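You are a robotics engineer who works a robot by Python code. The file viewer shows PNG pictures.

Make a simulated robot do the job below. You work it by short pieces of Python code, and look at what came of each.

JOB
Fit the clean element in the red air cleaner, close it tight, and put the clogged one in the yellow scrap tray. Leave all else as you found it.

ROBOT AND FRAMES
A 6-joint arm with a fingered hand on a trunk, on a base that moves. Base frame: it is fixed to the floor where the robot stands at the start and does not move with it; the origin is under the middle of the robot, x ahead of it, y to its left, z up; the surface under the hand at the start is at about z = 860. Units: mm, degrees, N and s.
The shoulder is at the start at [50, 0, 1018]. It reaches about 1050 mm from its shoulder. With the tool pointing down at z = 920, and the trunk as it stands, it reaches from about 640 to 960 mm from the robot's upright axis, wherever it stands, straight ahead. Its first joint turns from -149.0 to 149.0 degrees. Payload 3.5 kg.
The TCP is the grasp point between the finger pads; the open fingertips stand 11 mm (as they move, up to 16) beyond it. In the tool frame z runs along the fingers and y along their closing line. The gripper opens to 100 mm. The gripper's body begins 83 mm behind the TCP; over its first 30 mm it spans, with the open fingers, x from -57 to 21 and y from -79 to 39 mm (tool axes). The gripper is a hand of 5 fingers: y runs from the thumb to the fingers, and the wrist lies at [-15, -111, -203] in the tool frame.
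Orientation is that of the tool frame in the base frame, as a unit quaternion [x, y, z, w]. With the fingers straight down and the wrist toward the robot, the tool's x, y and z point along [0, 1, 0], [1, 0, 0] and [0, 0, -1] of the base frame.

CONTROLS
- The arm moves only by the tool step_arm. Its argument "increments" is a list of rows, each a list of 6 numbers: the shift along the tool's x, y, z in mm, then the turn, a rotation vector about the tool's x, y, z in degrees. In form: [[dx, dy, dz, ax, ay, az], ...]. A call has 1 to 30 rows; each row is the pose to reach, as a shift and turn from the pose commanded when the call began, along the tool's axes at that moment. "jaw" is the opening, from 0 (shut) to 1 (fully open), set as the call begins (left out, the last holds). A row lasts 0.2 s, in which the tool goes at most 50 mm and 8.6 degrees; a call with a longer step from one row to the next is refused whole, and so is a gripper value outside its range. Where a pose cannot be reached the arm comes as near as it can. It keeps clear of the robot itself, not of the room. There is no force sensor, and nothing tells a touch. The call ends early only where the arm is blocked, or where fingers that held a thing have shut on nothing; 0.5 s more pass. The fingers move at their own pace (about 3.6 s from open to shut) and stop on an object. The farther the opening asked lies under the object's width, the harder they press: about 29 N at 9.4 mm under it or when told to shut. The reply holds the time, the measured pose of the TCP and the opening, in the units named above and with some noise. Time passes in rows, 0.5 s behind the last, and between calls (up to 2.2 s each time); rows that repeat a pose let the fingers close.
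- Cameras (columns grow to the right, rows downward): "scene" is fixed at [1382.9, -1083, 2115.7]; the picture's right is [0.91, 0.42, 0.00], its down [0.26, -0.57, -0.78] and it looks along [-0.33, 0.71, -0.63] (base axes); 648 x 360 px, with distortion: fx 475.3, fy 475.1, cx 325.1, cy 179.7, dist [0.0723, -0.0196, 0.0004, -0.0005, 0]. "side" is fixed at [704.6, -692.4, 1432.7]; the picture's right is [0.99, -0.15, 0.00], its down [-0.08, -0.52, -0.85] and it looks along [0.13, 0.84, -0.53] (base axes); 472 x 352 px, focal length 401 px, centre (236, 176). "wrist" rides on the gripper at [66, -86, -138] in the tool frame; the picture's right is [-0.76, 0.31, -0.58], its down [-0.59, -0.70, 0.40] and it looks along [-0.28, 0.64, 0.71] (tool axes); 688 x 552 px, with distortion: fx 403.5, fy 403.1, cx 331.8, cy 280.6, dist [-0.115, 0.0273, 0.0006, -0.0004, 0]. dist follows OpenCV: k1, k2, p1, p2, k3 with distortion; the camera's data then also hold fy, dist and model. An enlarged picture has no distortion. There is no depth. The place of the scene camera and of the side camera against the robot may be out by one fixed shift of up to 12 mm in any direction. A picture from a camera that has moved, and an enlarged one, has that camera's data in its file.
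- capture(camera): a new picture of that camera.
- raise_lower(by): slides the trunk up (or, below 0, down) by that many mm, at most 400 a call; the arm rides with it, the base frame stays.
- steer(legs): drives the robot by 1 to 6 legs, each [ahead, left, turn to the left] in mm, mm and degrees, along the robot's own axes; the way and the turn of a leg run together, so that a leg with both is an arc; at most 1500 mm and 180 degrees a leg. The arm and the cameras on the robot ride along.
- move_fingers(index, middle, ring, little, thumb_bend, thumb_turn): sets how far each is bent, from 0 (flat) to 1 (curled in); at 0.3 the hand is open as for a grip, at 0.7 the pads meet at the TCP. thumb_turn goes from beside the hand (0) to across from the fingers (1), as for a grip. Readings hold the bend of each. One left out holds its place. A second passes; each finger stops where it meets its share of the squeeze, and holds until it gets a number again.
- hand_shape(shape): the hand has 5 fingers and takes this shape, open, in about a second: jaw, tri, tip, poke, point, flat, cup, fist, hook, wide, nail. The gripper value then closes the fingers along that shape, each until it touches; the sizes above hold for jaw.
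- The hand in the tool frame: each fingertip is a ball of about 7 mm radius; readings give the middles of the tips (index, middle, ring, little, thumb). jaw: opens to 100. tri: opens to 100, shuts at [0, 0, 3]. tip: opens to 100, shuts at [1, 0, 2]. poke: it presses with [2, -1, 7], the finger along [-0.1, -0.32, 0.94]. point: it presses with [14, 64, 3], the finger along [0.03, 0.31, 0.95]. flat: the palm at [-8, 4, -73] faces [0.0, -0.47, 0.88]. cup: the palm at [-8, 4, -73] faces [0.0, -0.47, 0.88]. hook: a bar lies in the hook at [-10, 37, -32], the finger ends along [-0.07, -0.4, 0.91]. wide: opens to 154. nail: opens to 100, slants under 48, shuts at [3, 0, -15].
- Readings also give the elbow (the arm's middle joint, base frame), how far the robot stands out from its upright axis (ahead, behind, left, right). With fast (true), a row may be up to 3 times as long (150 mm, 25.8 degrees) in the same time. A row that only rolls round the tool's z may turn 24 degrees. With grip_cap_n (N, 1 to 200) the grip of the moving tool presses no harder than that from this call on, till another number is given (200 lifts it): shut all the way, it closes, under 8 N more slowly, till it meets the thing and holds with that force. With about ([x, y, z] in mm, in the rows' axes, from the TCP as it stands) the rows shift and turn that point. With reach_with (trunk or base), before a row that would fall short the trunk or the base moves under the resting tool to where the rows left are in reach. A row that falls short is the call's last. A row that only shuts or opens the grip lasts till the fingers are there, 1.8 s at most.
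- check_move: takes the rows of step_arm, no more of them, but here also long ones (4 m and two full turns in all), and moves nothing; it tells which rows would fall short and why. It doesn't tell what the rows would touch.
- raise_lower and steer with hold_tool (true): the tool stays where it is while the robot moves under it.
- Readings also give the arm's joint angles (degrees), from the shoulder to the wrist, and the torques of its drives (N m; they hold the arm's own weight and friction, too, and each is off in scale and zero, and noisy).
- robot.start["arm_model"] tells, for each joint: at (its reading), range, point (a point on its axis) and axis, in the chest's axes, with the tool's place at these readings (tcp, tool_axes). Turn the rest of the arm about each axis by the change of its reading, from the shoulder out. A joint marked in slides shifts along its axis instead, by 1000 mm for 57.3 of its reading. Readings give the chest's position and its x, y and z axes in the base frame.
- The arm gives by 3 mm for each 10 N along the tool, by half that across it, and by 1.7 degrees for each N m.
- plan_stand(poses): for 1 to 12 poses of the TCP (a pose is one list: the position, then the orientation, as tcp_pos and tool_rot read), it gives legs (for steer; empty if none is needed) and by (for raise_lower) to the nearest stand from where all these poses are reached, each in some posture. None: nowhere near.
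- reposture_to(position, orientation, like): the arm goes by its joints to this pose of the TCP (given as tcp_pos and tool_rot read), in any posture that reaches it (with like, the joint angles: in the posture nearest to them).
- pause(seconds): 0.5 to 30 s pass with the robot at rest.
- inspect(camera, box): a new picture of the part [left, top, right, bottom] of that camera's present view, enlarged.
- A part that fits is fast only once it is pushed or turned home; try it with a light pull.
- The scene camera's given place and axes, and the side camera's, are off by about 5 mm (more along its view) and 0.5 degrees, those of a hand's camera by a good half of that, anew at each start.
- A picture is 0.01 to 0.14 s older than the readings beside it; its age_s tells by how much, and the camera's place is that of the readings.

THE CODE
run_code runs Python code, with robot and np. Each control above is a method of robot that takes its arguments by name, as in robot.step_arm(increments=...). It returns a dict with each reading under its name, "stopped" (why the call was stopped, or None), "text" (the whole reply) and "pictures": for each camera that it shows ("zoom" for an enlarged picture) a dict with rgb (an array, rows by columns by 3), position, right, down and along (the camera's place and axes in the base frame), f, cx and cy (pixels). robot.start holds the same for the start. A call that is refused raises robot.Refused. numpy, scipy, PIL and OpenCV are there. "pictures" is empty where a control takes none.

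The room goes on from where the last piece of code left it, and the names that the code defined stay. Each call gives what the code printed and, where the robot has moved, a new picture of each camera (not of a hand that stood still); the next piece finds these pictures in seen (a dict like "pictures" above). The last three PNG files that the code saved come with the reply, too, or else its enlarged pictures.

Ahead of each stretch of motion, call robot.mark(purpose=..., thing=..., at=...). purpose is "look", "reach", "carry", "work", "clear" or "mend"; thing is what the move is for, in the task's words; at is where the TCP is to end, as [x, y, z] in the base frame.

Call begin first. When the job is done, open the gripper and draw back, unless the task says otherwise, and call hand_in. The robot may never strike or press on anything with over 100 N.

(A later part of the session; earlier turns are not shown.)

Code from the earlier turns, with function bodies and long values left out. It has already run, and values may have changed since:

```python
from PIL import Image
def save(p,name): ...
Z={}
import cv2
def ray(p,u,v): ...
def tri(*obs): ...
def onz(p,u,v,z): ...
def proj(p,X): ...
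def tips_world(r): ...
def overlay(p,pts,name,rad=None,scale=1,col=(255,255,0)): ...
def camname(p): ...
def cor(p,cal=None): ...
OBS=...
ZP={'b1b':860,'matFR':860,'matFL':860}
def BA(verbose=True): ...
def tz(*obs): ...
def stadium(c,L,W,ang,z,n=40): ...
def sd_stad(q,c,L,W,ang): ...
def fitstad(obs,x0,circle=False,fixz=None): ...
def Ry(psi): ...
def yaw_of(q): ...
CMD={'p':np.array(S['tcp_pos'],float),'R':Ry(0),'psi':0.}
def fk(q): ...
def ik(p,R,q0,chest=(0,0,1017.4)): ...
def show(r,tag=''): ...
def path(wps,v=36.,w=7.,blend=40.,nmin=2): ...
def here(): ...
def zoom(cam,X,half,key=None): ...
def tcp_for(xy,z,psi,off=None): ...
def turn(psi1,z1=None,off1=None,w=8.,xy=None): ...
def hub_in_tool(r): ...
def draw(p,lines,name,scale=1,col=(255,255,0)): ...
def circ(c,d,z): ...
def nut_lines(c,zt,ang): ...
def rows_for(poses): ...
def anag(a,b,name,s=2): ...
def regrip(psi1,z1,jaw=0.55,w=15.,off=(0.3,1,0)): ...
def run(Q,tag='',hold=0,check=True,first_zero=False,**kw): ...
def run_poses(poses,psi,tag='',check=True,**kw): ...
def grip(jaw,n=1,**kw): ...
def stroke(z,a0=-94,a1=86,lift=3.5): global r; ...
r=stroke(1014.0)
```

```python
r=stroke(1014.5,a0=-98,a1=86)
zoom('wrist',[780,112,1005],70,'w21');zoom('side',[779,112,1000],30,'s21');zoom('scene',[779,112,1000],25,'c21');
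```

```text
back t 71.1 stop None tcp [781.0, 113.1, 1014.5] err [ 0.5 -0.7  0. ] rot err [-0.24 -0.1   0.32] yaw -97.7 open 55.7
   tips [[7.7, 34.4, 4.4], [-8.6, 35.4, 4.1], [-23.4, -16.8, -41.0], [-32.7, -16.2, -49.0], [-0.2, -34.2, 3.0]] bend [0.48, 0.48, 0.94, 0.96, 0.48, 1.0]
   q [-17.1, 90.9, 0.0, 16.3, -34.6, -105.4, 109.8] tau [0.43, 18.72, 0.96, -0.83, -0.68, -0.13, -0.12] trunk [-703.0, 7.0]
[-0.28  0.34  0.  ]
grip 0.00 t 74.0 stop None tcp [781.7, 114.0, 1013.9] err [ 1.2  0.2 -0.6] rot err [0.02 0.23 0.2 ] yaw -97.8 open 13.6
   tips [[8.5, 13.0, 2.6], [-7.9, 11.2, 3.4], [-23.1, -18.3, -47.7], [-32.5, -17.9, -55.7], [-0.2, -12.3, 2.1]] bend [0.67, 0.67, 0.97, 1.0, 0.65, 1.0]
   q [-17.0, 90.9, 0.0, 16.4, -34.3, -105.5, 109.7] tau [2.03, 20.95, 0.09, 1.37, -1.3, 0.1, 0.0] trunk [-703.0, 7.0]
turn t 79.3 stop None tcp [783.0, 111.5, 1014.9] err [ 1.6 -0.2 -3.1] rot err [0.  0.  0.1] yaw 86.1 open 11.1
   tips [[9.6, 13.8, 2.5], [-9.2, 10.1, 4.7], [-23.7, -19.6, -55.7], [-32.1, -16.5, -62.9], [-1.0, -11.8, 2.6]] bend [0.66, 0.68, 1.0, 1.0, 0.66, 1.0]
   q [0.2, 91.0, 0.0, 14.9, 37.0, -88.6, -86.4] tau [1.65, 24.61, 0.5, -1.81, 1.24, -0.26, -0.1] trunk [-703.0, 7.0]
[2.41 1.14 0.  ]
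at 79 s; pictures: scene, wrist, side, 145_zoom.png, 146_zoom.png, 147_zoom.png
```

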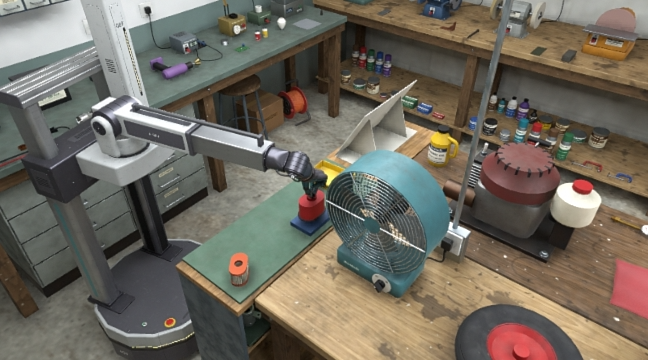

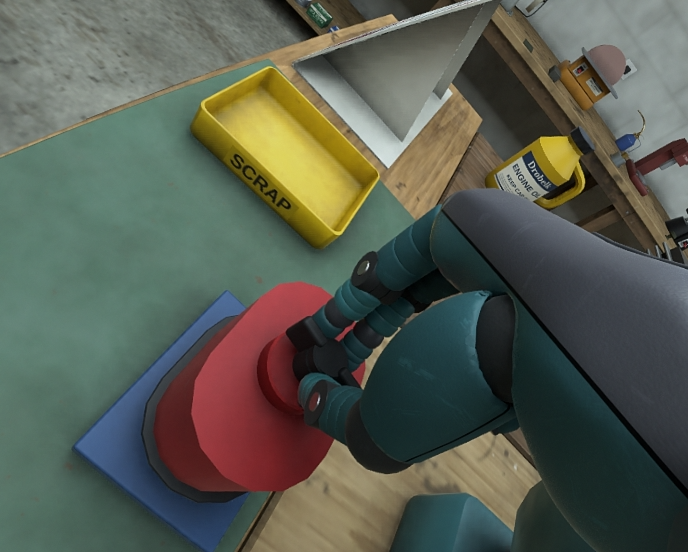

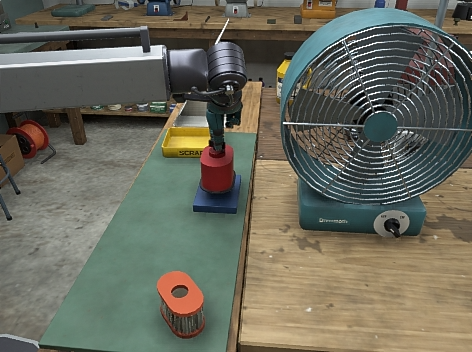

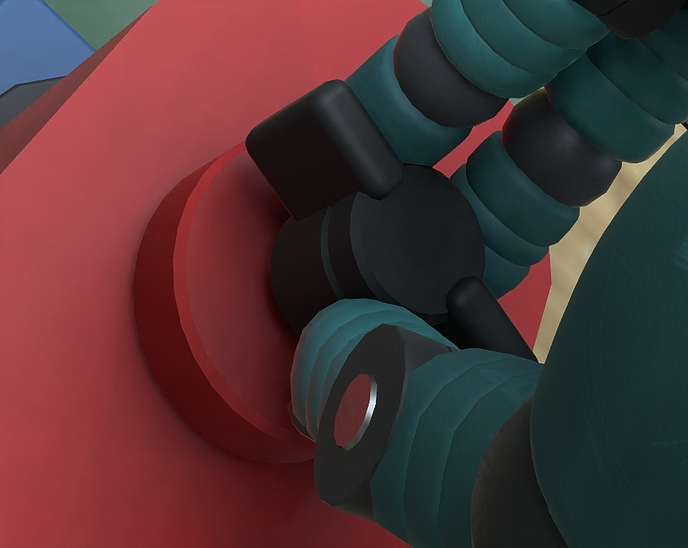

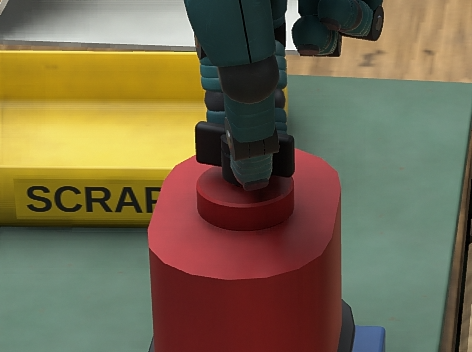

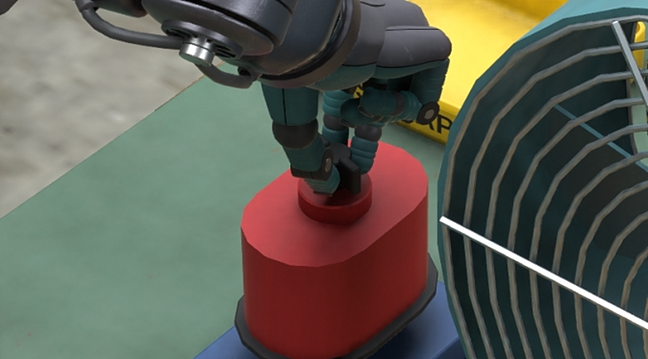

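```python
r=stroke(1015.1,a0=-98,a1=86)
zoom('wrist',[780,112,1005],70,'w22');zoom('side',[779,112,1000],30,'s22');zoom('scene',[779,112,1000],25,'c22');
```

```text
back t 84.1 stop None tcp [781.3, 112.3, 1015.1] err [ 0.8 -1.5  0. ] rot err [ 0.12  0.11 -0.26] yaw -98.3 open 54.8
   tips [[9.4, 34.8, 3.9], [-9.5, 33.9, 2.9], [-23.2, -17.3, -40.7], [-33.0, -15.7, -48.2], [-0.1, -35.1, 2.5]] bend [0.48, 0.48, 0.94, 0.95, 0.48, 1.0]
   q [-16.9, 91.0, 0.0, 16.4, -34.2, -105.8, 110.0] tau [0.65, 19.16, 0.59, 0.96, -0.77, -0.23, -0.16] trunk [-703.0, 7.0]
[-0.69 -0.41  0.  ]
grip 0.00 t 87.0 stop None tcp [781.2, 113.2, 1015.0] err [ 0.7 -0.6 -0.1] rot err [ 0.24  0.21 -0.26] yaw -98.3 open 13.1
   tips [[7.9, 12.5, 2.9], [-9.4, 11.2, 2.4], [-23.1, -18.2, -47.6], [-32.2, -18.5, -56.4], [0.9, -13.9, 1.8]] bend [0.67, 0.68, 0.98, 1.0, 0.65, 1.0]
   q [-16.9, 91.0, 0.0, 16.4, -34.1, -105.8, 109.8] tau [2.13, 20.58, 0.41, 0.23, -1.21, -0.23, -0.05] trunk [-703.0, 7.0]
turn t 92.3 stop None tcp [782.2, 111.3, 1017.9] err [ 0.8 -0.4 -0.7] rot err [ 0.23 -0.12 -0.13] yaw 85.9 open 9.9
   tips [[8.4, 12.6, 3.2], [-9.7, 10.0, 2.5], [-22.0, -19.4, -54.7], [-31.9, -16.6, -62.7], [-0.5, -11.9, 1.7]] bend [0.65, 0.69, 1.0, 1.0, 0.66, 1.0]
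   q [0.2, 91.1, 0.0, 14.8, 37.1, -88.4, -86.3] tau [2.25, 22.11, -0.23, -0.62, 0.78, -0.26, -0.1] trunk [-703.0, 7.0]
[1.63 1.39 0.  ]
at 92 s; pictures: scene, wrist, side, 155_zoom.png, 156_zoom.png, 157_zoom.png
```

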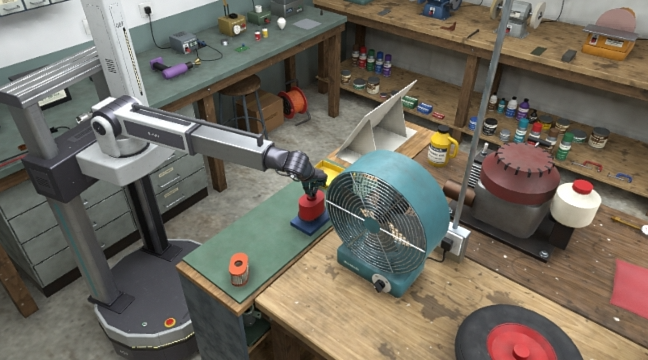

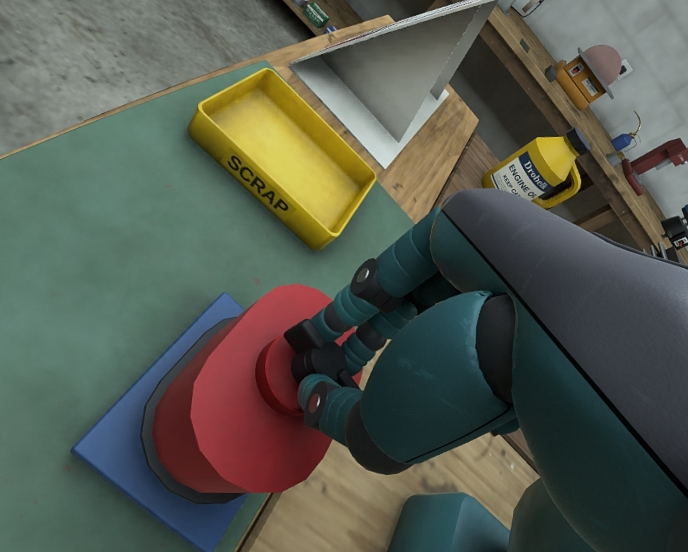

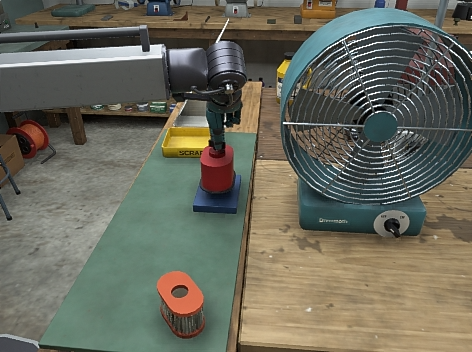

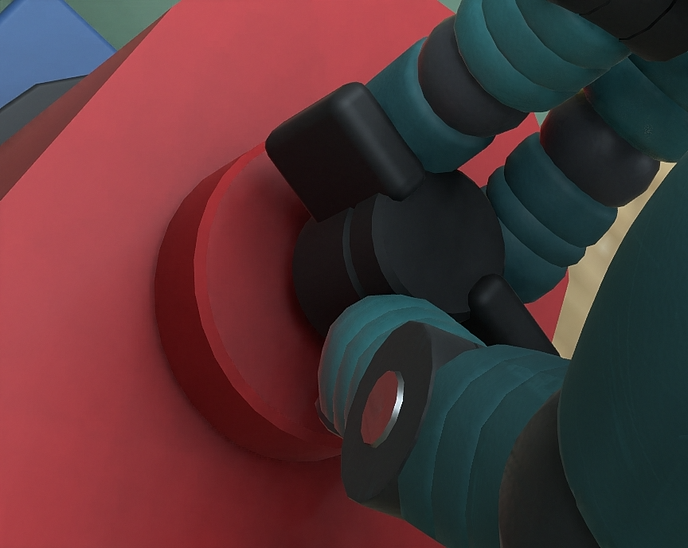

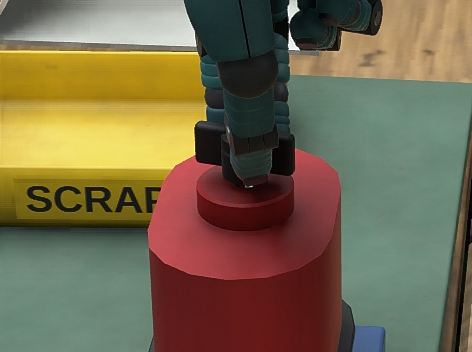

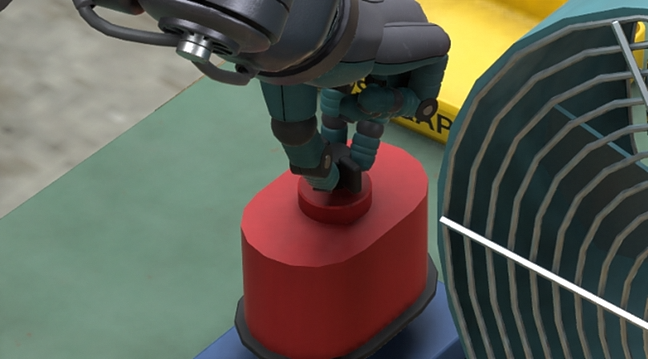

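```python
def strip(keys,box,name,s=4,g=0.55):
    ims=[]
    for k in keys:
        im=Z[k]['rgb'][box[1]:box[3],box[0]:box[2]]
        im=cv2.resize((255*(im/255.)**g).astype(np.uint8),None,fx=s,fy=s,interpolation=cv2.INTER_CUBIC);ims.append(im)
    Image.fromarray(np.concatenate(ims,1)).save(name)
strip(['s19','s20','s21','s22'],(188,105,302,215),'a.png',3)
strip(['c19','c20','c21','c22'],(290,125,390,225),'b.png',3)
for k in ['s10','s18','s19','s20','s21','s22']:
    im=Z[k]['rgb'].astype(float)
    out=[]
    for x0,x1 in((199,204),(287,291)):
        c=im[112:190,x0:x1,0].mean(1);d=np.where(c<55)[0];out.append((d.min()+112,d.max()+112))
    print(k,out,np.mean(out))
```

```text
s10 [(np.int64(137), np.int64(172)), (np.int64(127), np.int64(182))] 154.5
s18 [(np.int64(132), np.int64(166)), (np.int64(137), np.int64(179))] 153.5
s19 [(np.int64(131), np.int64(166)), (np.int64(135), np.int64(177))] 152.25
s20 [(np.int64(129), np.int64(163)), (np.int64(136), np.int64(178))] 151.5
s21 [(np.int64(128), np.int64(162)), (np.int64(135), np.int64(177))] 150.5
s22 [(np.int64(127), np.int64(161)), (np.int64(112), np.int64(175))] 143.75
at 92 s; pictures: a.png, b.png
```

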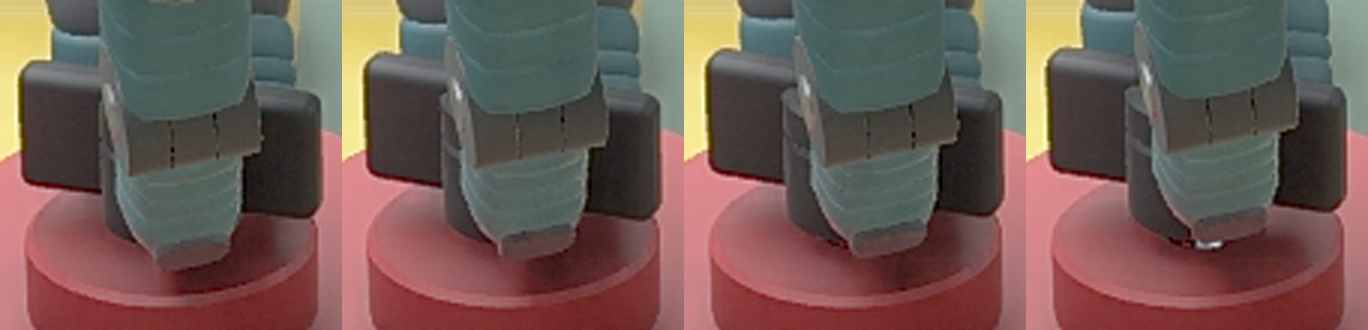

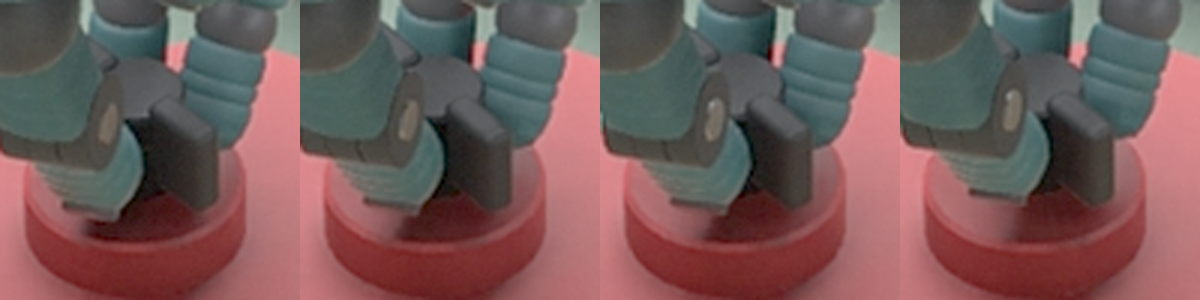

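```python
r=stroke(1015.3,a0=-98,a1=86,lift=4)
zoom('wrist',[780,112,1005],70,'w23');zoom('side',[779,112,1000],30,'s23');zoom('scene',[779,112,1000],25,'c23');
strip(['s20','s21','s22','s23'],(188,105,302,215),'a.png',3);save(Z['w23'],'b.png')
```

```text
back t 97.3 stop None tcp [780.7, 112.5, 1015.5] err [ 0.2 -1.3  0.2] rot err [ 0.22 -0.13 -0.15] yaw -98.1 open 54.6
   tips [[9.4, 34.2, 3.8], [-9.1, 34.9, 4.0], [-24.2, -15.8, -39.9], [-33.0, -15.9, -49.2], [0.3, -35.2, 2.7]] bend [0.48, 0.48, 0.93, 0.96, 0.48, 1.0]
   q [-16.9, 91.0, 0.0, 16.3, -34.2, -105.4, 110.0] tau [1.26, 19.6, -0.08, 0.84, -0.67, -0.29, -0.1] trunk [-703.0, 7.0]
[-0.07 -0.29  0.  ]
grip 0.00 t 100.2 stop None tcp [782.0, 113.2, 1015.8] err [ 1.5 -0.6  0.5] rot err [ 0.11 -0.01 -0.02] yaw -98.0 open 11.7
   tips [[7.9, 11.9, 3.5], [-8.6, 9.9, 4.2], [-22.6, -18.2, -46.9], [-31.8, -16.9, -56.7], [0.8, -14.3, 2.3]] bend [0.67, 0.68, 0.97, 1.0, 0.65, 1.0]
   q [-17.0, 91.0, 0.0, 16.4, -34.2, -105.5, 109.8] tau [1.08, 20.17, 0.09, -0.35, -0.9, -0.3, -0.08] trunk [-703.0, 7.0]
turn t 105.4 stop None tcp [783.1, 111.7, 1016.7] err [ 1.7 -0.  -2.6] rot err [0.24 0.22 0.1 ] yaw 86.1 open 11.2
   tips [[8.8, 13.4, 2.6], [-9.7, 8.3, 3.6], [-22.8, -20.1, -54.0], [-31.1, -17.2, -63.4], [1.4, -13.1, 2.4]] bend [0.66, 0.7, 1.0, 1.0, 0.65, 1.0]
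   q [0.2, 91.1, 0.0, 14.9, 37.3, -88.7, -86.4] tau [2.54, 24.79, 0.17, 0.04, 1.44, 0.3, -0.09] trunk [-703.0, 7.0]
[2.49 0.93 0.01]
at 105 s; pictures: scene, wrist, side, a.png, b.png
```

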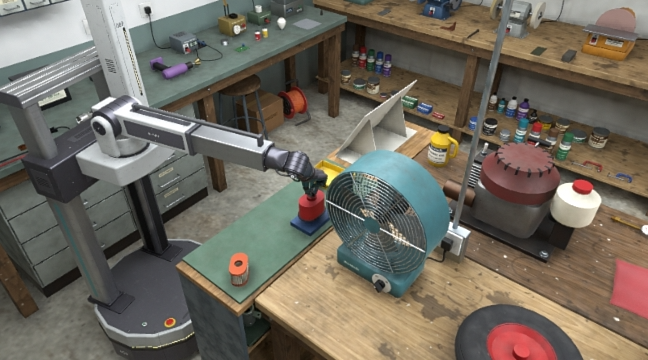

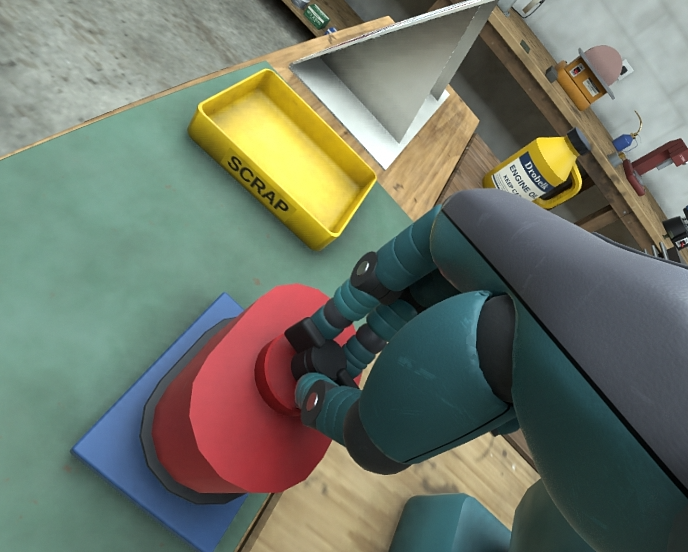

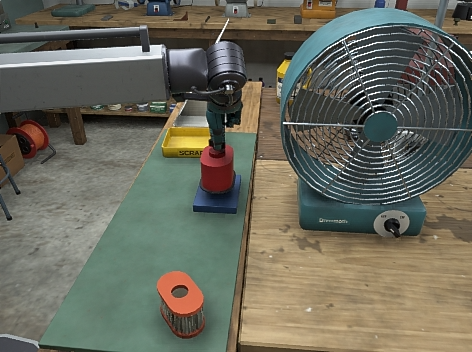

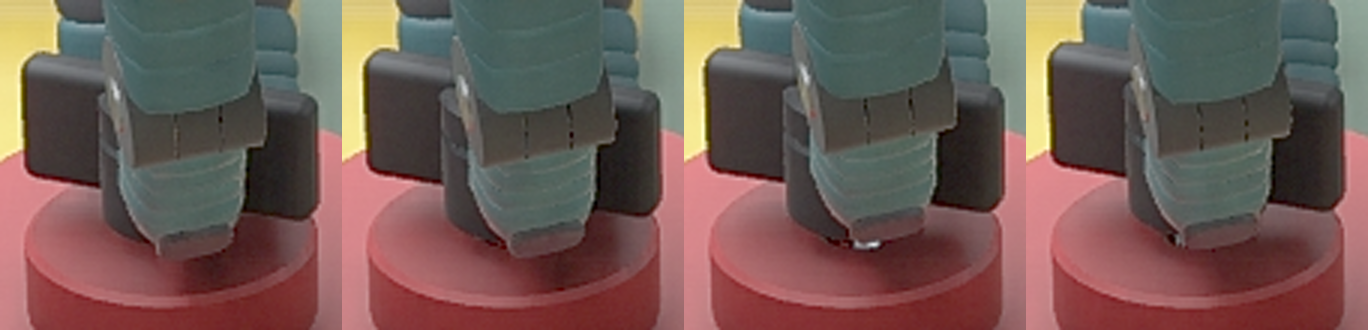

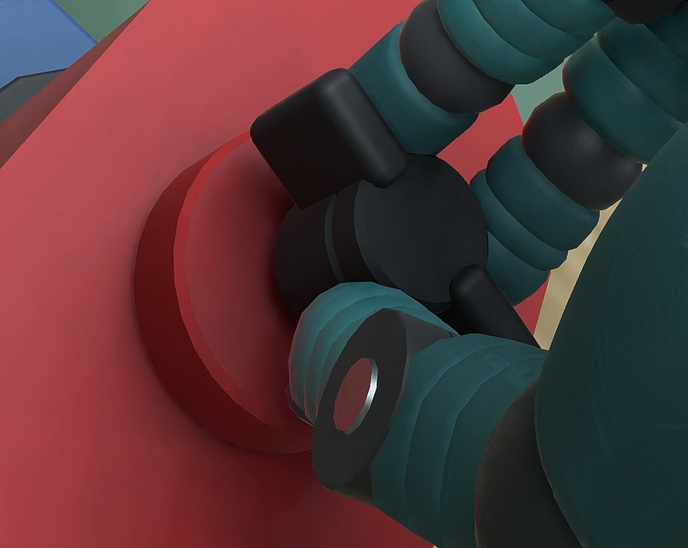

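```python
r=stroke(1015.9,a0=-98,a1=86,lift=4)
zoom('wrist',[780,112,1005],70,'w24');zoom('side',[779,112,1000],30,'s24');zoom('scene',[779,112,1000],25,'c24');
strip(['s21','s22','s23','s24'],(188,105,302,215),'a.png',3);save(Z['w24'],'b.png')
```

```text
back t 110.4 stop None tcp [783.1, 114.0, 1014.5] err [ 2.6  0.2 -1.4] rot err [ 0.12  0.11 -0.02] yaw -98.0 open 56.2
   tips [[8.9, 34.7, 3.9], [-9.2, 34.1, 4.2], [-24.0, -17.3, -41.5], [-32.7, -15.6, -48.3], [-0.2, -36.3, 3.0]] bend [0.48, 0.48, 0.94, 0.96, 0.47, 1.0]
   q [-17.0, 91.0, 0.0, 16.4, -34.3, -105.6, 109.9] tau [0.8, 19.91, 0.21, 1.01, -0.71, -0.07, -0.18] trunk [-703.0, 7.0]
[-2.23  1.53  0.  ]
grip 0.00 t 113.3 stop None tcp [781.3, 114.4, 1015.8] err [ 0.8  0.6 -0.1] rot err [ 0.11 -0.01  0.09] yaw -97.9 open 13.9
   tips [[9.3, 13.3, 3.5], [-8.9, 11.1, 3.5], [-23.2, -18.0, -47.3], [-30.2, -16.8, -57.7], [0.1, -13.3, 2.4]] bend [0.67, 0.67, 0.98, 1.0, 0.65, 1.0]
   q [-17.0, 91.0, 0.0, 16.4, -34.2, -105.6, 109.8] tau [2.38, 20.59, -0.06, 1.54, -1.32, -0.06, 0.04] trunk [-703.0, 7.0]
turn t 118.5 stop None tcp [782.4, 109.5, 1017.1] err [ 1.  -2.2 -2.8] rot err [ 0.34 -0.24 -0.01] yaw 86.0 open 10.1
   tips [[9.6, 13.9, 4.2], [-9.4, 10.1, 4.6], [-22.3, -19.9, -55.2], [-31.8, -17.2, -63.2], [-0.1, -12.0, 3.6]] bend [0.65, 0.67, 1.0, 1.0, 0.67, 1.0]
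   q [0.3, 91.1, 0.0, 14.9, 37.3, -88.5, -86.5] tau [2.37, 22.19, -0.35, 0.5, 1.3, 0.34, -0.14] trunk [-703.0, 7.0]
[1.95 3.17 0.01]
at 118 s; pictures: scene, wrist, side, a.png, b.png
```

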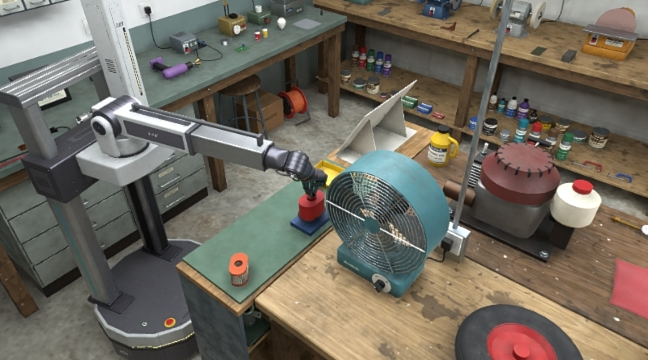

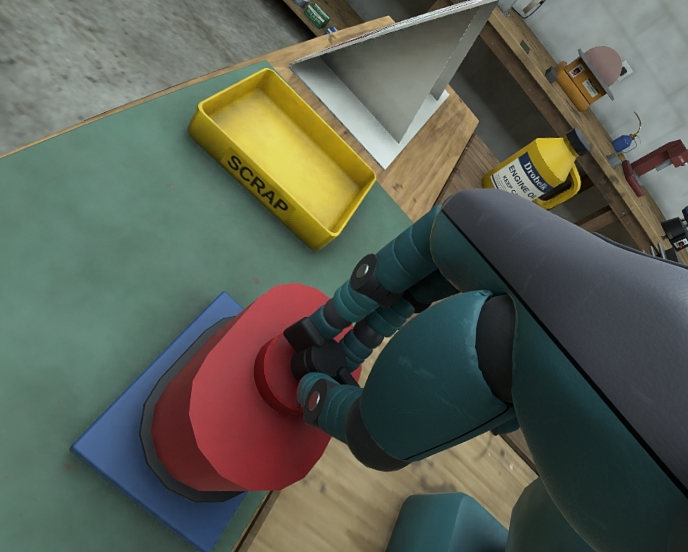

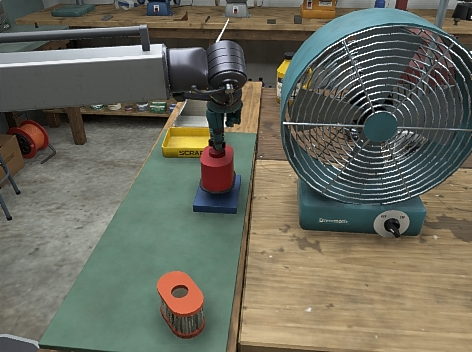

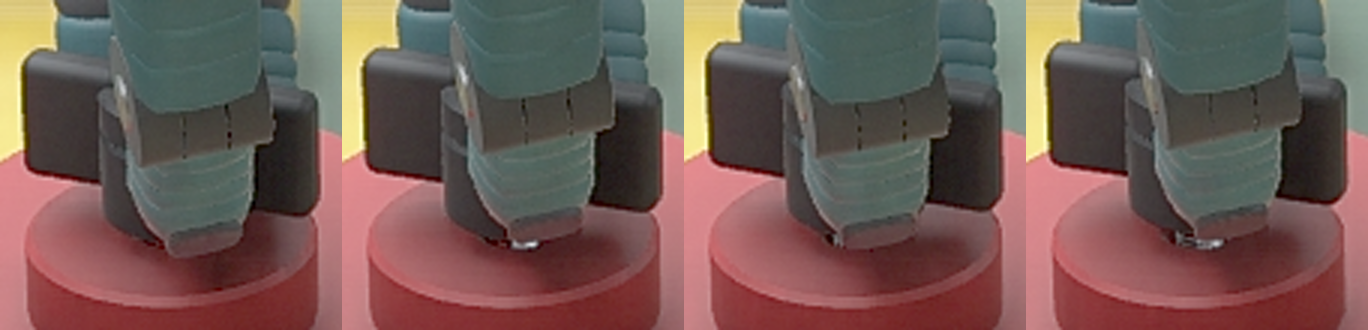

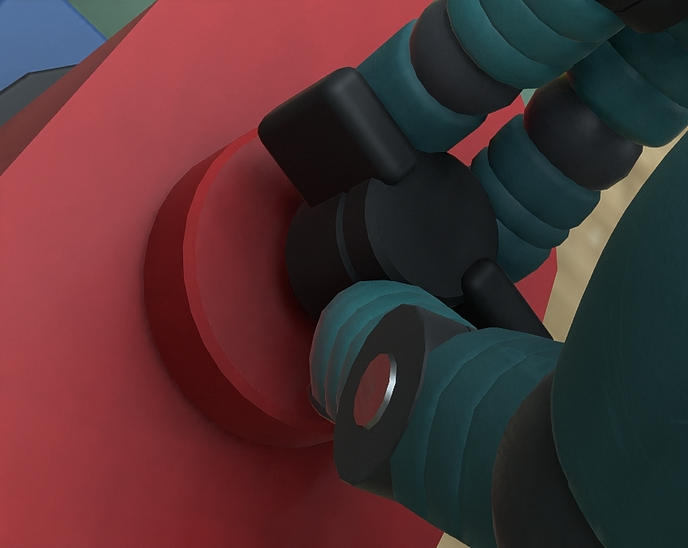

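```python
def stroke(z,a0=-98,a1=86,lift=4):
    global r
    robot.mark(purpose='reach',thing='wing nut of the red air cleaner',at=[781,113,round(z)])
    r=regrip(a0,z,off=(0.3,1,0));h=hub_in_tool(r);print(h)
    assert np.linalg.norm(h[:2]-[0,1])<3.5
    robot.mark(purpose='work',thing='wing nut of the red air cleaner',at=[781,113,round(z+lift)])
    r=grip(0);assert r['opening']<17 and abs(r['fingertips'][0][1]-r['fingertips'][1][1])<7
    r=run(turn(a1,z+lift,[0.8,1,0],w=8.3),'turn');print(hub_in_tool(r))
    return r
def wingh(k):
    im=Z[k]['rgb'].astype(float);out=[]
    for x0,x1,y0,y1 in((203,212,150,178),(283,290,160,186)):
        c=im[y0:y1,x0:x1,0].mean(1);d=np.diff(c);i=d.argmax();lo=max(i-2,0);w=np.clip(d[lo:i+3],0,None);out.append(y0+(w*np.arange(lo,lo+len(w))).sum()/w.sum())
    return np.round(out,2),round(np.mean(out),2)
r=stroke(1016.3)
zoom('wrist',[780,112,1005],70,'w25');zoom('side',[779,112,1000],30,'s25');zoom('scene',[779,112,1000],25,'c25');
strip(['s22','s23','s24','s25'],(188,105,302,215),'a.png',3);save(Z['w25'],'b.png')
for k in range(18,26): print(k,wingh('s%d'%k))
```

```text
back t 123.4 stop None tcp [781.6, 113.1, 1017.2] err [ 1.1 -0.7  0.9] rot err [ 0.11 -0.01 -0.15] yaw -98.1 open 56.6
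   tips [[9.5, 34.3, 4.0], [-9.4, 35.3, 4.2], [-23.6, -15.8, -41.0], [-32.4, -16.3, -48.0], [-0.2, -35.2, 2.8]] bend [0.48, 0.48, 0.94, 0.96, 0.48, 1.0]
   q [-17.0, 91.1, 0.0, 16.4, -34.3, -105.7, 109.9] tau [1.05, 19.15, 0.23, 0.81, -0.61, -0.2, -0.14] trunk [-703.0, 7.0]
[-0.87  0.43 -0.  ]
grip 0.00 t 127.0 stop None tcp [781.4, 115.3, 1015.0] err [ 0.9  1.5 -1.3] rot err [ 0.12  0.11 -0.15] yaw -98.1 open 12.5
   tips [[7.6, 12.9, 2.8], [-8.9, 9.9, 3.1], [-22.2, -18.6, -54.3], [-31.9, -17.6, -61.6], [0.1, -13.0, 2.5]] bend [0.67, 0.68, 1.0, 1.0, 0.65, 1.0]
   q [-17.0, 91.0, 0.0, 16.4, -34.2, -105.7, 109.8] tau [1.77, 20.42, -0.29, 0.14, -1.27, -0.15, 0.01] trunk [-703.0, 7.0]
turn t 132.2 stop None tcp [782.3, 110.4, 1017.9] err [ 0.9 -1.3 -2.4] rot err [ 0.22 -0.35 -0.24] yaw 85.8 open 10.4
   tips [[9.2, 14.1, 4.3], [-8.6, 10.1, 3.8], [-22.5, -18.4, -54.7], [-31.9, -17.6, -61.6], [0.3, -12.0, 2.7]] bend [0.65, 0.68, 1.0, 1.0, 0.66, 1.0]
   q [0.3, 91.2, 0.0, 14.8, 37.1, -88.3, -86.2] tau [2.96, 24.47, 0.73, -1.07, 1.3, 0.08, -0.04] trunk [-703.0, 7.0]
[ 1.8   2.27 -0.  ]
18 (array([167.56, 178.57]), np.float64(173.07))
19 (array([167.02, 176.82]), np.float64(171.92))
20 (array([164.44, 177.53]), np.float64(170.98))
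21 (array([163.35, 176.35]), np.float64(169.85))
22 (array([162.87, 174.7 ]), np.float64(168.79))
23 (array([160.95, 174.46]), np.float64(167.7))
24 (array([160.83, 172.15]), np.float64(166.49))
25 (array([158.96, 171.8 ]), np.float64(165.38))
at 132 s; pictures: scene, wrist, side, a.png, b.png
```

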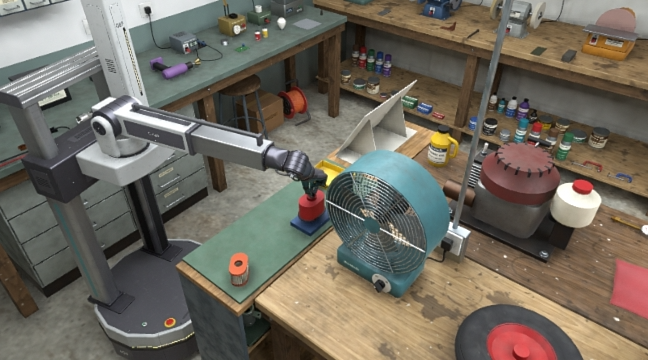

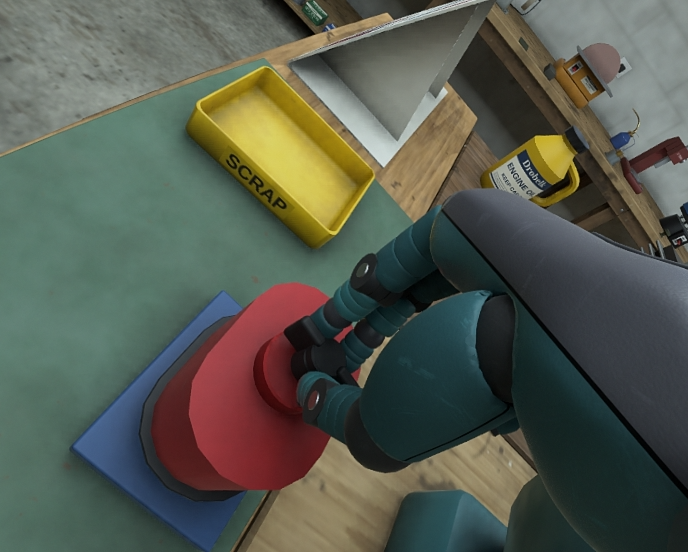

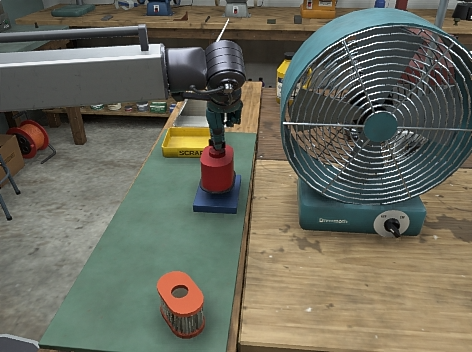

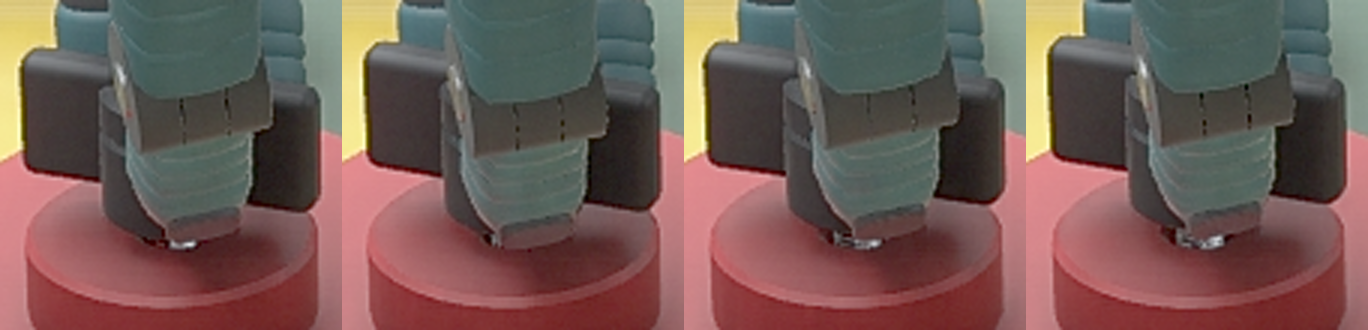

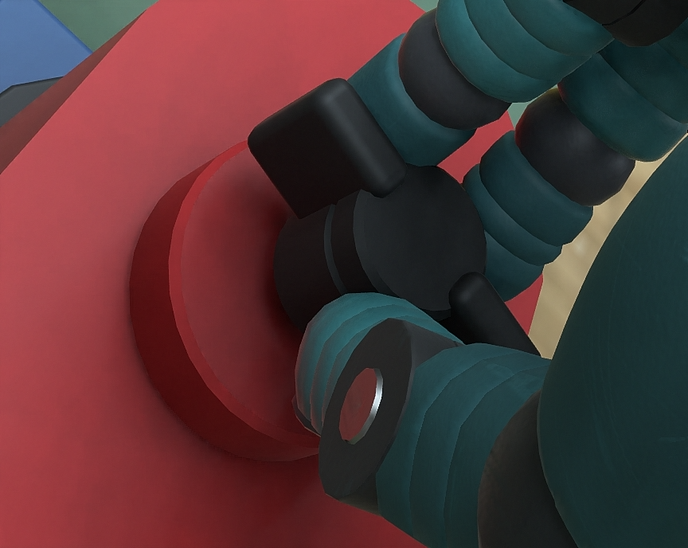

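```python
k=25;zz=1016.3
for i in range(3):
    zz+=0.5;k+=1
    r=stroke(zz)
    zoom('wrist',[780,112,1010],70,'w%d'%k);zoom('side',[779,112,1000],30,'s%d'%k);zoom('scene',[779,112,1000],25,'c%d'%k)
    d=wingh('s%d'%(k-1))[1]-wingh('s%d'%k)[1];print(k,wingh('s%d'%k),d)
    if abs(d-1.1)>0.4: break
strip(['s%d'%j for j in range(k-3,k+1)],(188,105,302,215),'a.png',3);save(Z['w%d'%k],'b.png')
```

```text
back t 137.1 stop None tcp [780.0, 112.5, 1017.0] err [-0.5 -1.3  0.2] rot err [ 0.    0.   -0.02] yaw -98.0 open 54.5
   tips [[7.7, 35.1, 4.1], [-9.4, 34.3, 3.2], [-23.4, -17.5, -40.8], [-33.4, -15.9, -49.2], [-1.0, -34.9, 2.9]] bend [0.48, 0.48, 0.94, 0.96, 0.48, 1.0]
   q [-17.0, 91.2, 0.0, 16.3, -34.4, -105.7, 109.9] tau [0.96, 18.75, 0.14, 0.54, -0.52, -0.24, -0.16] trunk [-703.0, 7.0]
[ 0.63 -0.39  0.  ]
grip 0.00 t 140.2 stop None tcp [779.8, 112.5, 1016.5] err [-0.7 -1.3 -0.3] rot err [0.01 0.11 0.09] yaw -97.9 open 7.9
   tips [[9.4, 11.8, 2.9], [-9.4, 8.8, 3.1], [-23.3, -19.3, -47.6], [-31.6, -17.0, -56.7], [0.4, -14.1, 2.8]] bend [0.67, 0.69, 0.98, 1.0, 0.65, 1.0]
   q [-17.0, 91.1, 0.0, 16.3, -34.4, -105.7, 109.8] tau [1.13, 19.83, 0.77, 1.11, -0.98, 0.05, 0.0] trunk [-703.0, 7.0]
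turn t 145.5 stop None tcp [783.2, 108.6, 1022.5] err [ 1.8 -3.1  1.7] rot err [ 0.34 -0.13  0.22] yaw 86.2 open 6.4
   tips [[9.4, 11.8, 2.9], [-8.0, 8.1, 3.8], [-22.8, -19.2, -54.5], [-32.0, -17.9, -63.5], [0.4, -14.1, 2.8]] bend [0.67, 0.69, 1.0, 1.0, 0.65, 1.0]
   q [0.4, 91.5, 0.0, 14.9, 37.4, -89.0, -86.4] tau [0.82, 17.77, 0.64, 0.53, 0.59, 0.06, -0.09] trunk [-703.0, 7.0]
[2.8  4.02 0.02]
26 (array([153.68, 161.06]), np.float64(157.37)) 8.009999999999991
at 145 s; pictures: scene, wrist, side, a.png, b.png
```

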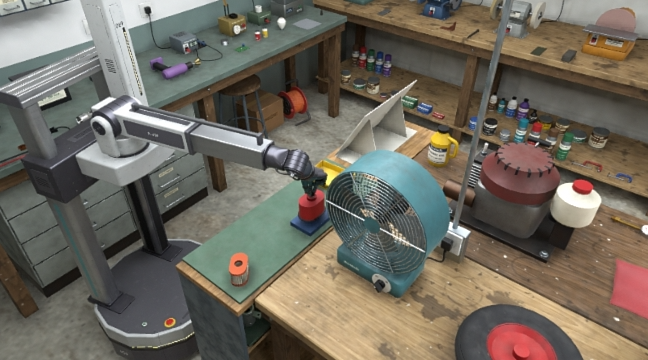

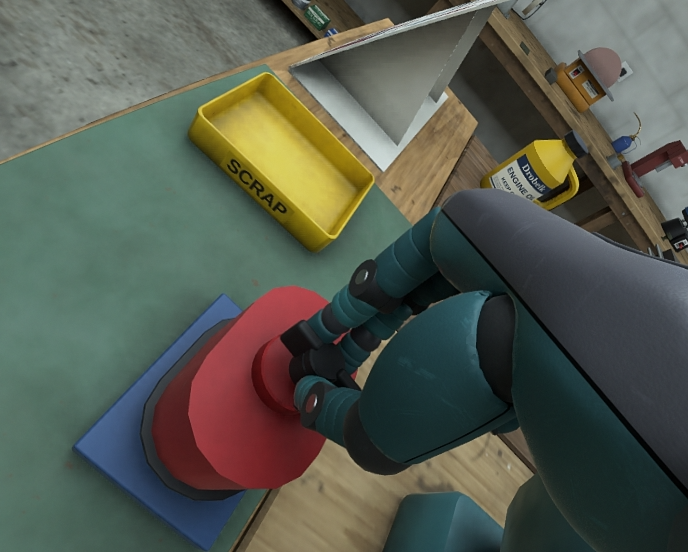

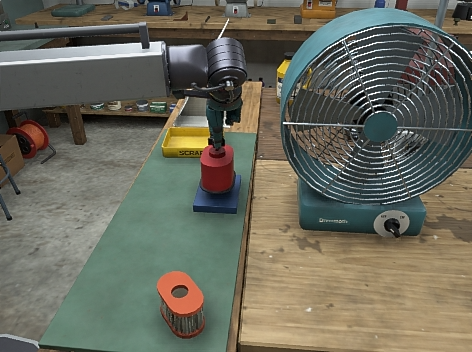

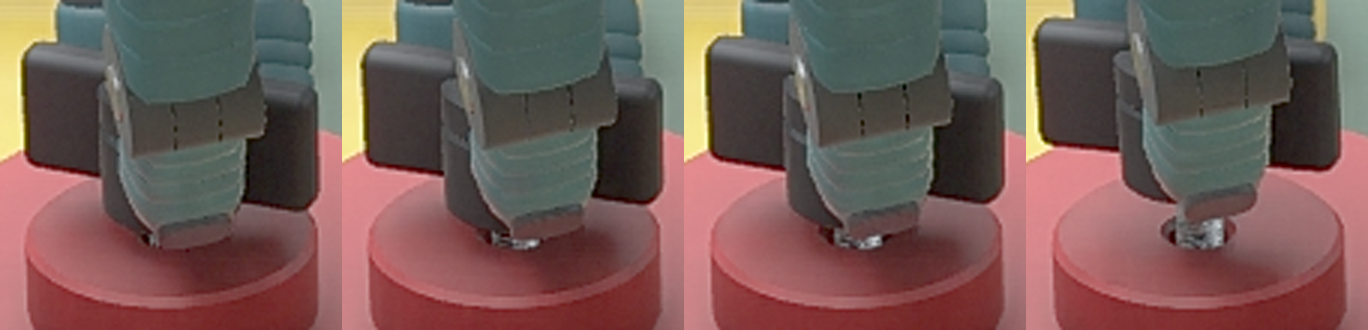

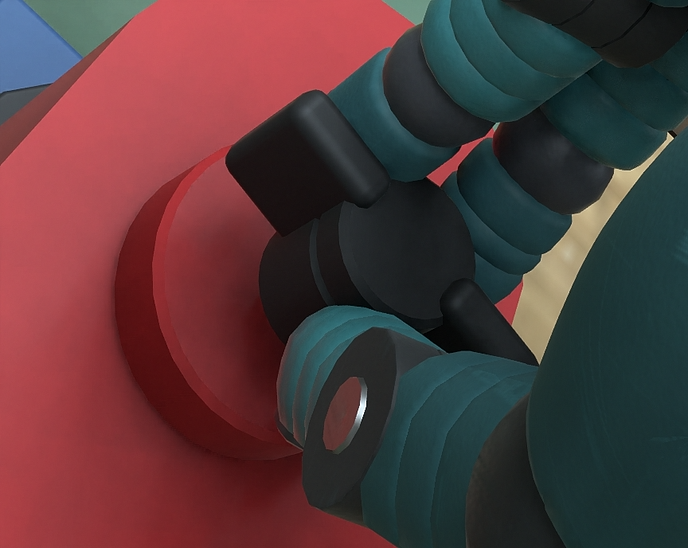

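```python
robot.mark(purpose='carry',thing='wing nut of the red air cleaner',at=[665,185,886])
p0=CMD['p'].copy()
Q=path([(p0+[0,0,12],85),(p0+[0,0,34],72),([665,185,1040],14),([665,185,902],10)],v=30,w=7.5,blend=[3,11,60])
print(len(Q));print(Q)
```

```text
15
[[ 781.4   111.75 1032.62   84.68]
 [ 781.4   111.75 1043.45   78.71]
 [ 777.92  113.94 1052.7    71.24]
 [ 764.9   122.13 1052.7    63.78]
 [ 749.91  131.56 1050.8    56.31]
 [ 734.93  140.99 1048.89   48.85]
 [ 719.95  150.42 1046.99   41.38]
 [ 705.01  159.82 1044.35   33.91]
 [ 690.29  169.09 1038.03   26.45]
 [ 676.    178.08 1024.29   18.98]
 [ 666.24  184.22  997.47   13.38]
 [ 665.    185.    967.69   11.9 ]
 [ 665.    185.    937.83   11.04]
 [ 665.    185.    913.94   10.35]
 [ 665.    185.    902.     10.  ]]
at 145 s; pictures: none, as the robot has not moved
```

```python
Q=np.vstack([np.r_[p0+[0,0,3],86],np.r_[p0+[0,0,8],86],np.r_[p0+[0,0,15],84.5],Q[1:]])
r=run(Q,'nut over mat');R27=r
zoom('wrist',r['tcp_pos'],70,'w27');zoom('side',np.array(r['tcp_pos'])-[0,0,8],30,'s27');zoom('scene',r['tcp_pos'],25,'c27');
```

```text
nut over mat t 150.0 stop None tcp [664.5, 186.1, 902.4] err [-0.5  1.1  0.4] rot err [ 0.16  0.01 -0.02] yaw 10.0 open 6.4
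   tips [[9.4, 11.8, 2.9], [-8.0, 8.1, 3.8], [-22.8, -19.2, -54.5], [-32.0, -17.9, -63.5], [0.4, -14.1, 2.8]] bend [0.67, 0.69, 1.0, 1.0, 0.65, 1.0]
   q [-16.4, 79.2, 0.0, 3.5, -5.5, -42.5, 9.4] tau [0.76, 14.11, 0.18, -5.12, -0.07, 0.96, -0.15] trunk [-703.0, 7.0]
at 150 s; pictures: scene, wrist, side, 202_zoom.png, 203_zoom.png, 204_zoom.png
```

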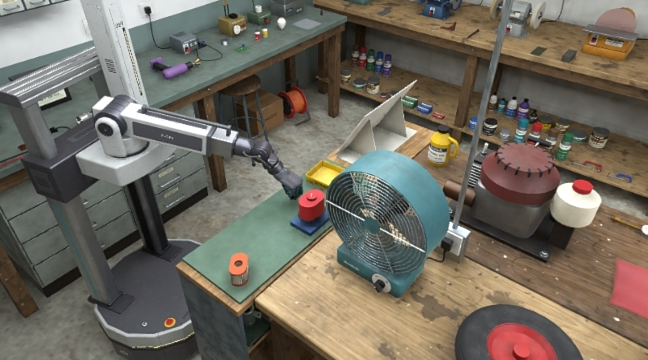

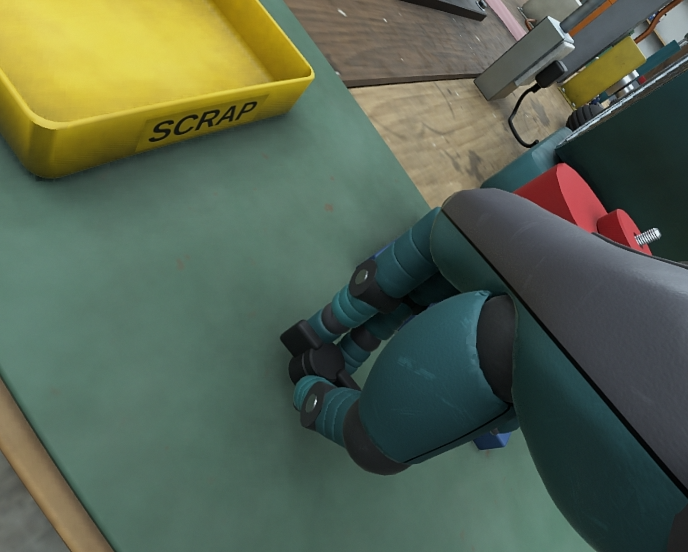

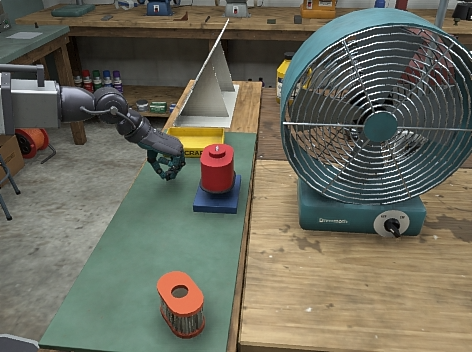

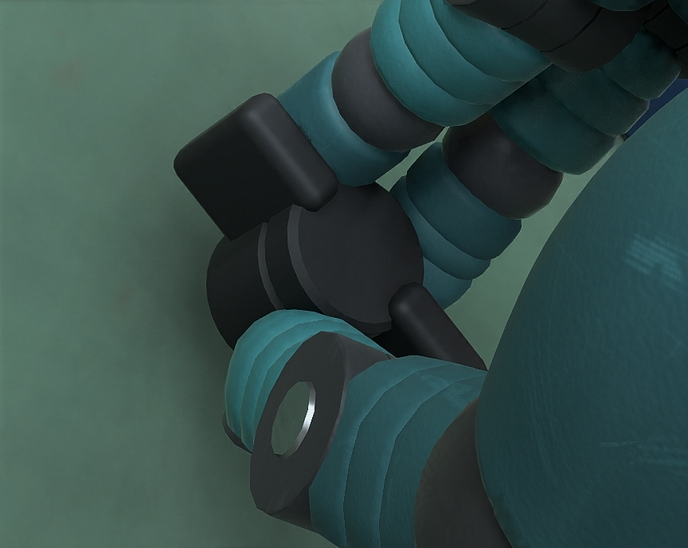

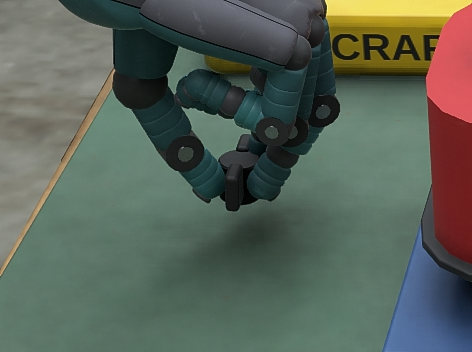

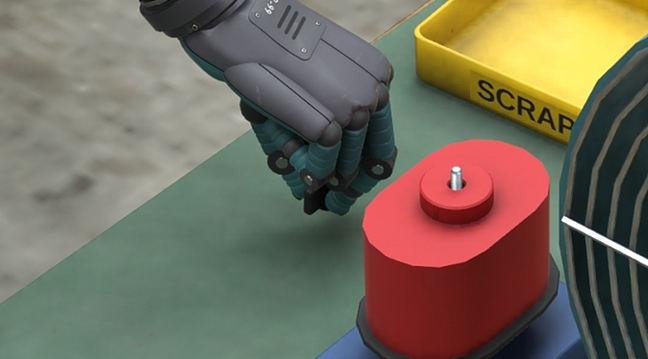

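```python
print('nut top',tz(('w27',357,256),('s27',239,161)))
Z['w28']=robot.capture(camera='wrist')['pictures']['wrist']
print('stain',tz(('w28',329,207),('w4',440,479)))
Z['w29']=robot.inspect(camera='wrist',box=[560,170,688,272])['pictures']['zoom']
zoom('side',[779,112,1000],30,'s29')
Z['w30']=robot.inspect(camera='wrist',box=[0,0,400,320])['pictures']['zoom']
```

```text
nut top (array([664.7, 186.9, 905.2]), [0.3, 0.3])
stain (array([771.6, 228.5, 874.4]), [0.3, 0.3])
at 150 s; pictures: 207_zoom.png, 208_zoom.png, 209_zoom.png
```

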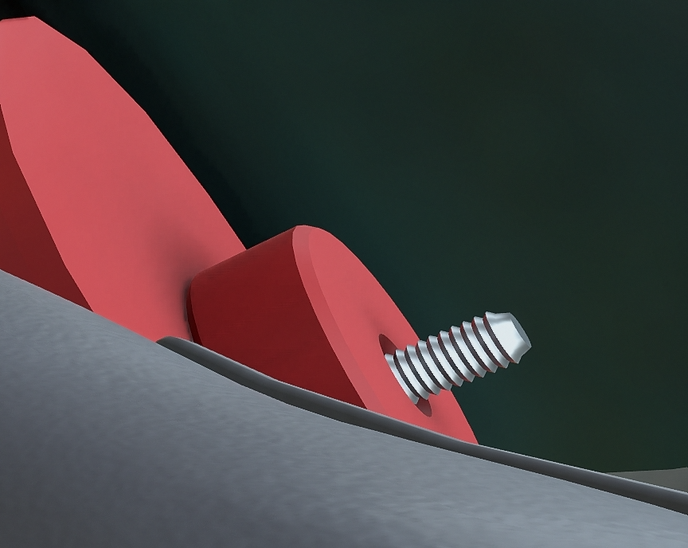

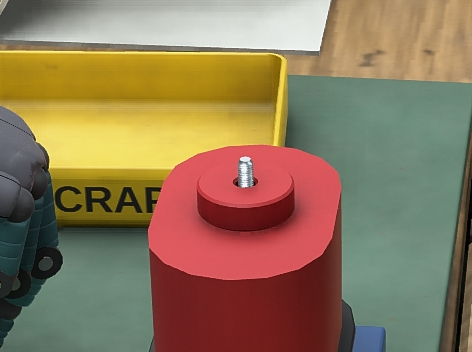

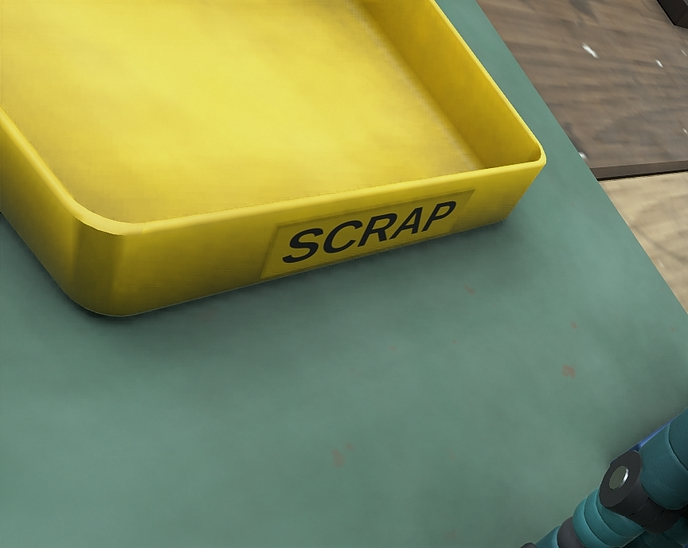

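```python
OBS['st1']=[('w30',569,371),('w4',440,479)];OBS['st2']=[('w30',574,326),('w4',451,431)];OBS['st3']=[('w30',471,291),('w4',326,427)]
ZP.update(st1=0,st2=0,st3=0)
OBS['stud']=[('w29',519,331),('s29',245.5,158.5),('c27',457,169)]
OBS['chole']=[('w29',405,375),('s29',246,182),('c27',457,185)]
OBS['nut27']=[('w27',357,256),('s27',239,161)]
P=BA()
draw(Z['w27'],[circ(P['nut27'],18,P['nut27'][2]),circ(P['nut27'],18,P['nut27'][2]-18)],'a.png')
draw(Z['s27'],[circ(P['nut27'],18,P['nut27'][2]),circ(P['nut27'],18,P['nut27'][2]-18)],'b.png',2)
```

```text
cost 19.544717863524482 151 table 872.6966209372362 1.26151962853237
{'scene': array([ 0.63, -1.51,  1.64,  0.94,  0.06, -0.06]), 'side': array([-7.64, -0.72,  7.2 , -0.11,  0.05,  0.07]), 'wrist': array([-1.79, -3.01,  4.62, -0.15, -0.  , -0.13])}
nut [ 779.93  111.7  1016.12] [0.41 0.44 1.07]
hole [ 678.77 -228.78  932.43] [0.96 0.84 1.34]
b1t [714.75  57.68 890.99] [0.55 0.55 1.29]
b1b [714.23  57.32 872.89] [0.56 0.55 1.25]
b2t [809.81  32.33 892.16] [0.55 0.59 1.31]
matFR [940.46 437.09 872.66] [1.38 1.13 1.4 ]
matFL [656.49 515.08 872.58] [1.45 2.68 1.42]
trayFR [833.69 417.91 906.08] [1.3  1.24 1.68]
trayFL [671.31 443.16 908.35] [1.35 3.42 2.18]
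trayNL [649.46 324.88 907.09] [1.19 2.96 2.13]
b4t [749.6  190.86 893.74] [0.85 0.61 2.7 ]
b3t [845.98 165.39 891.28] [0.55 0.55 1.52]
st1 [773.01 228.36 872.8 ] [1.07 0.65 1.38]
st2 [797.05 239.85 872.69] [1.14 0.67 1.37]
st3 [763.09 276.99 872.81] [1.07 0.69 1.38]
stud [ 780.97  112.49 1008.84] [0.71 0.79 1.02]
chole [781.04 112.44 998.75] [0.7  0.79 1.03]
nut27 [664.85 187.19 905.39] [0.8  0.81 1.29]
at 150 s; pictures: a.png, b.png
```

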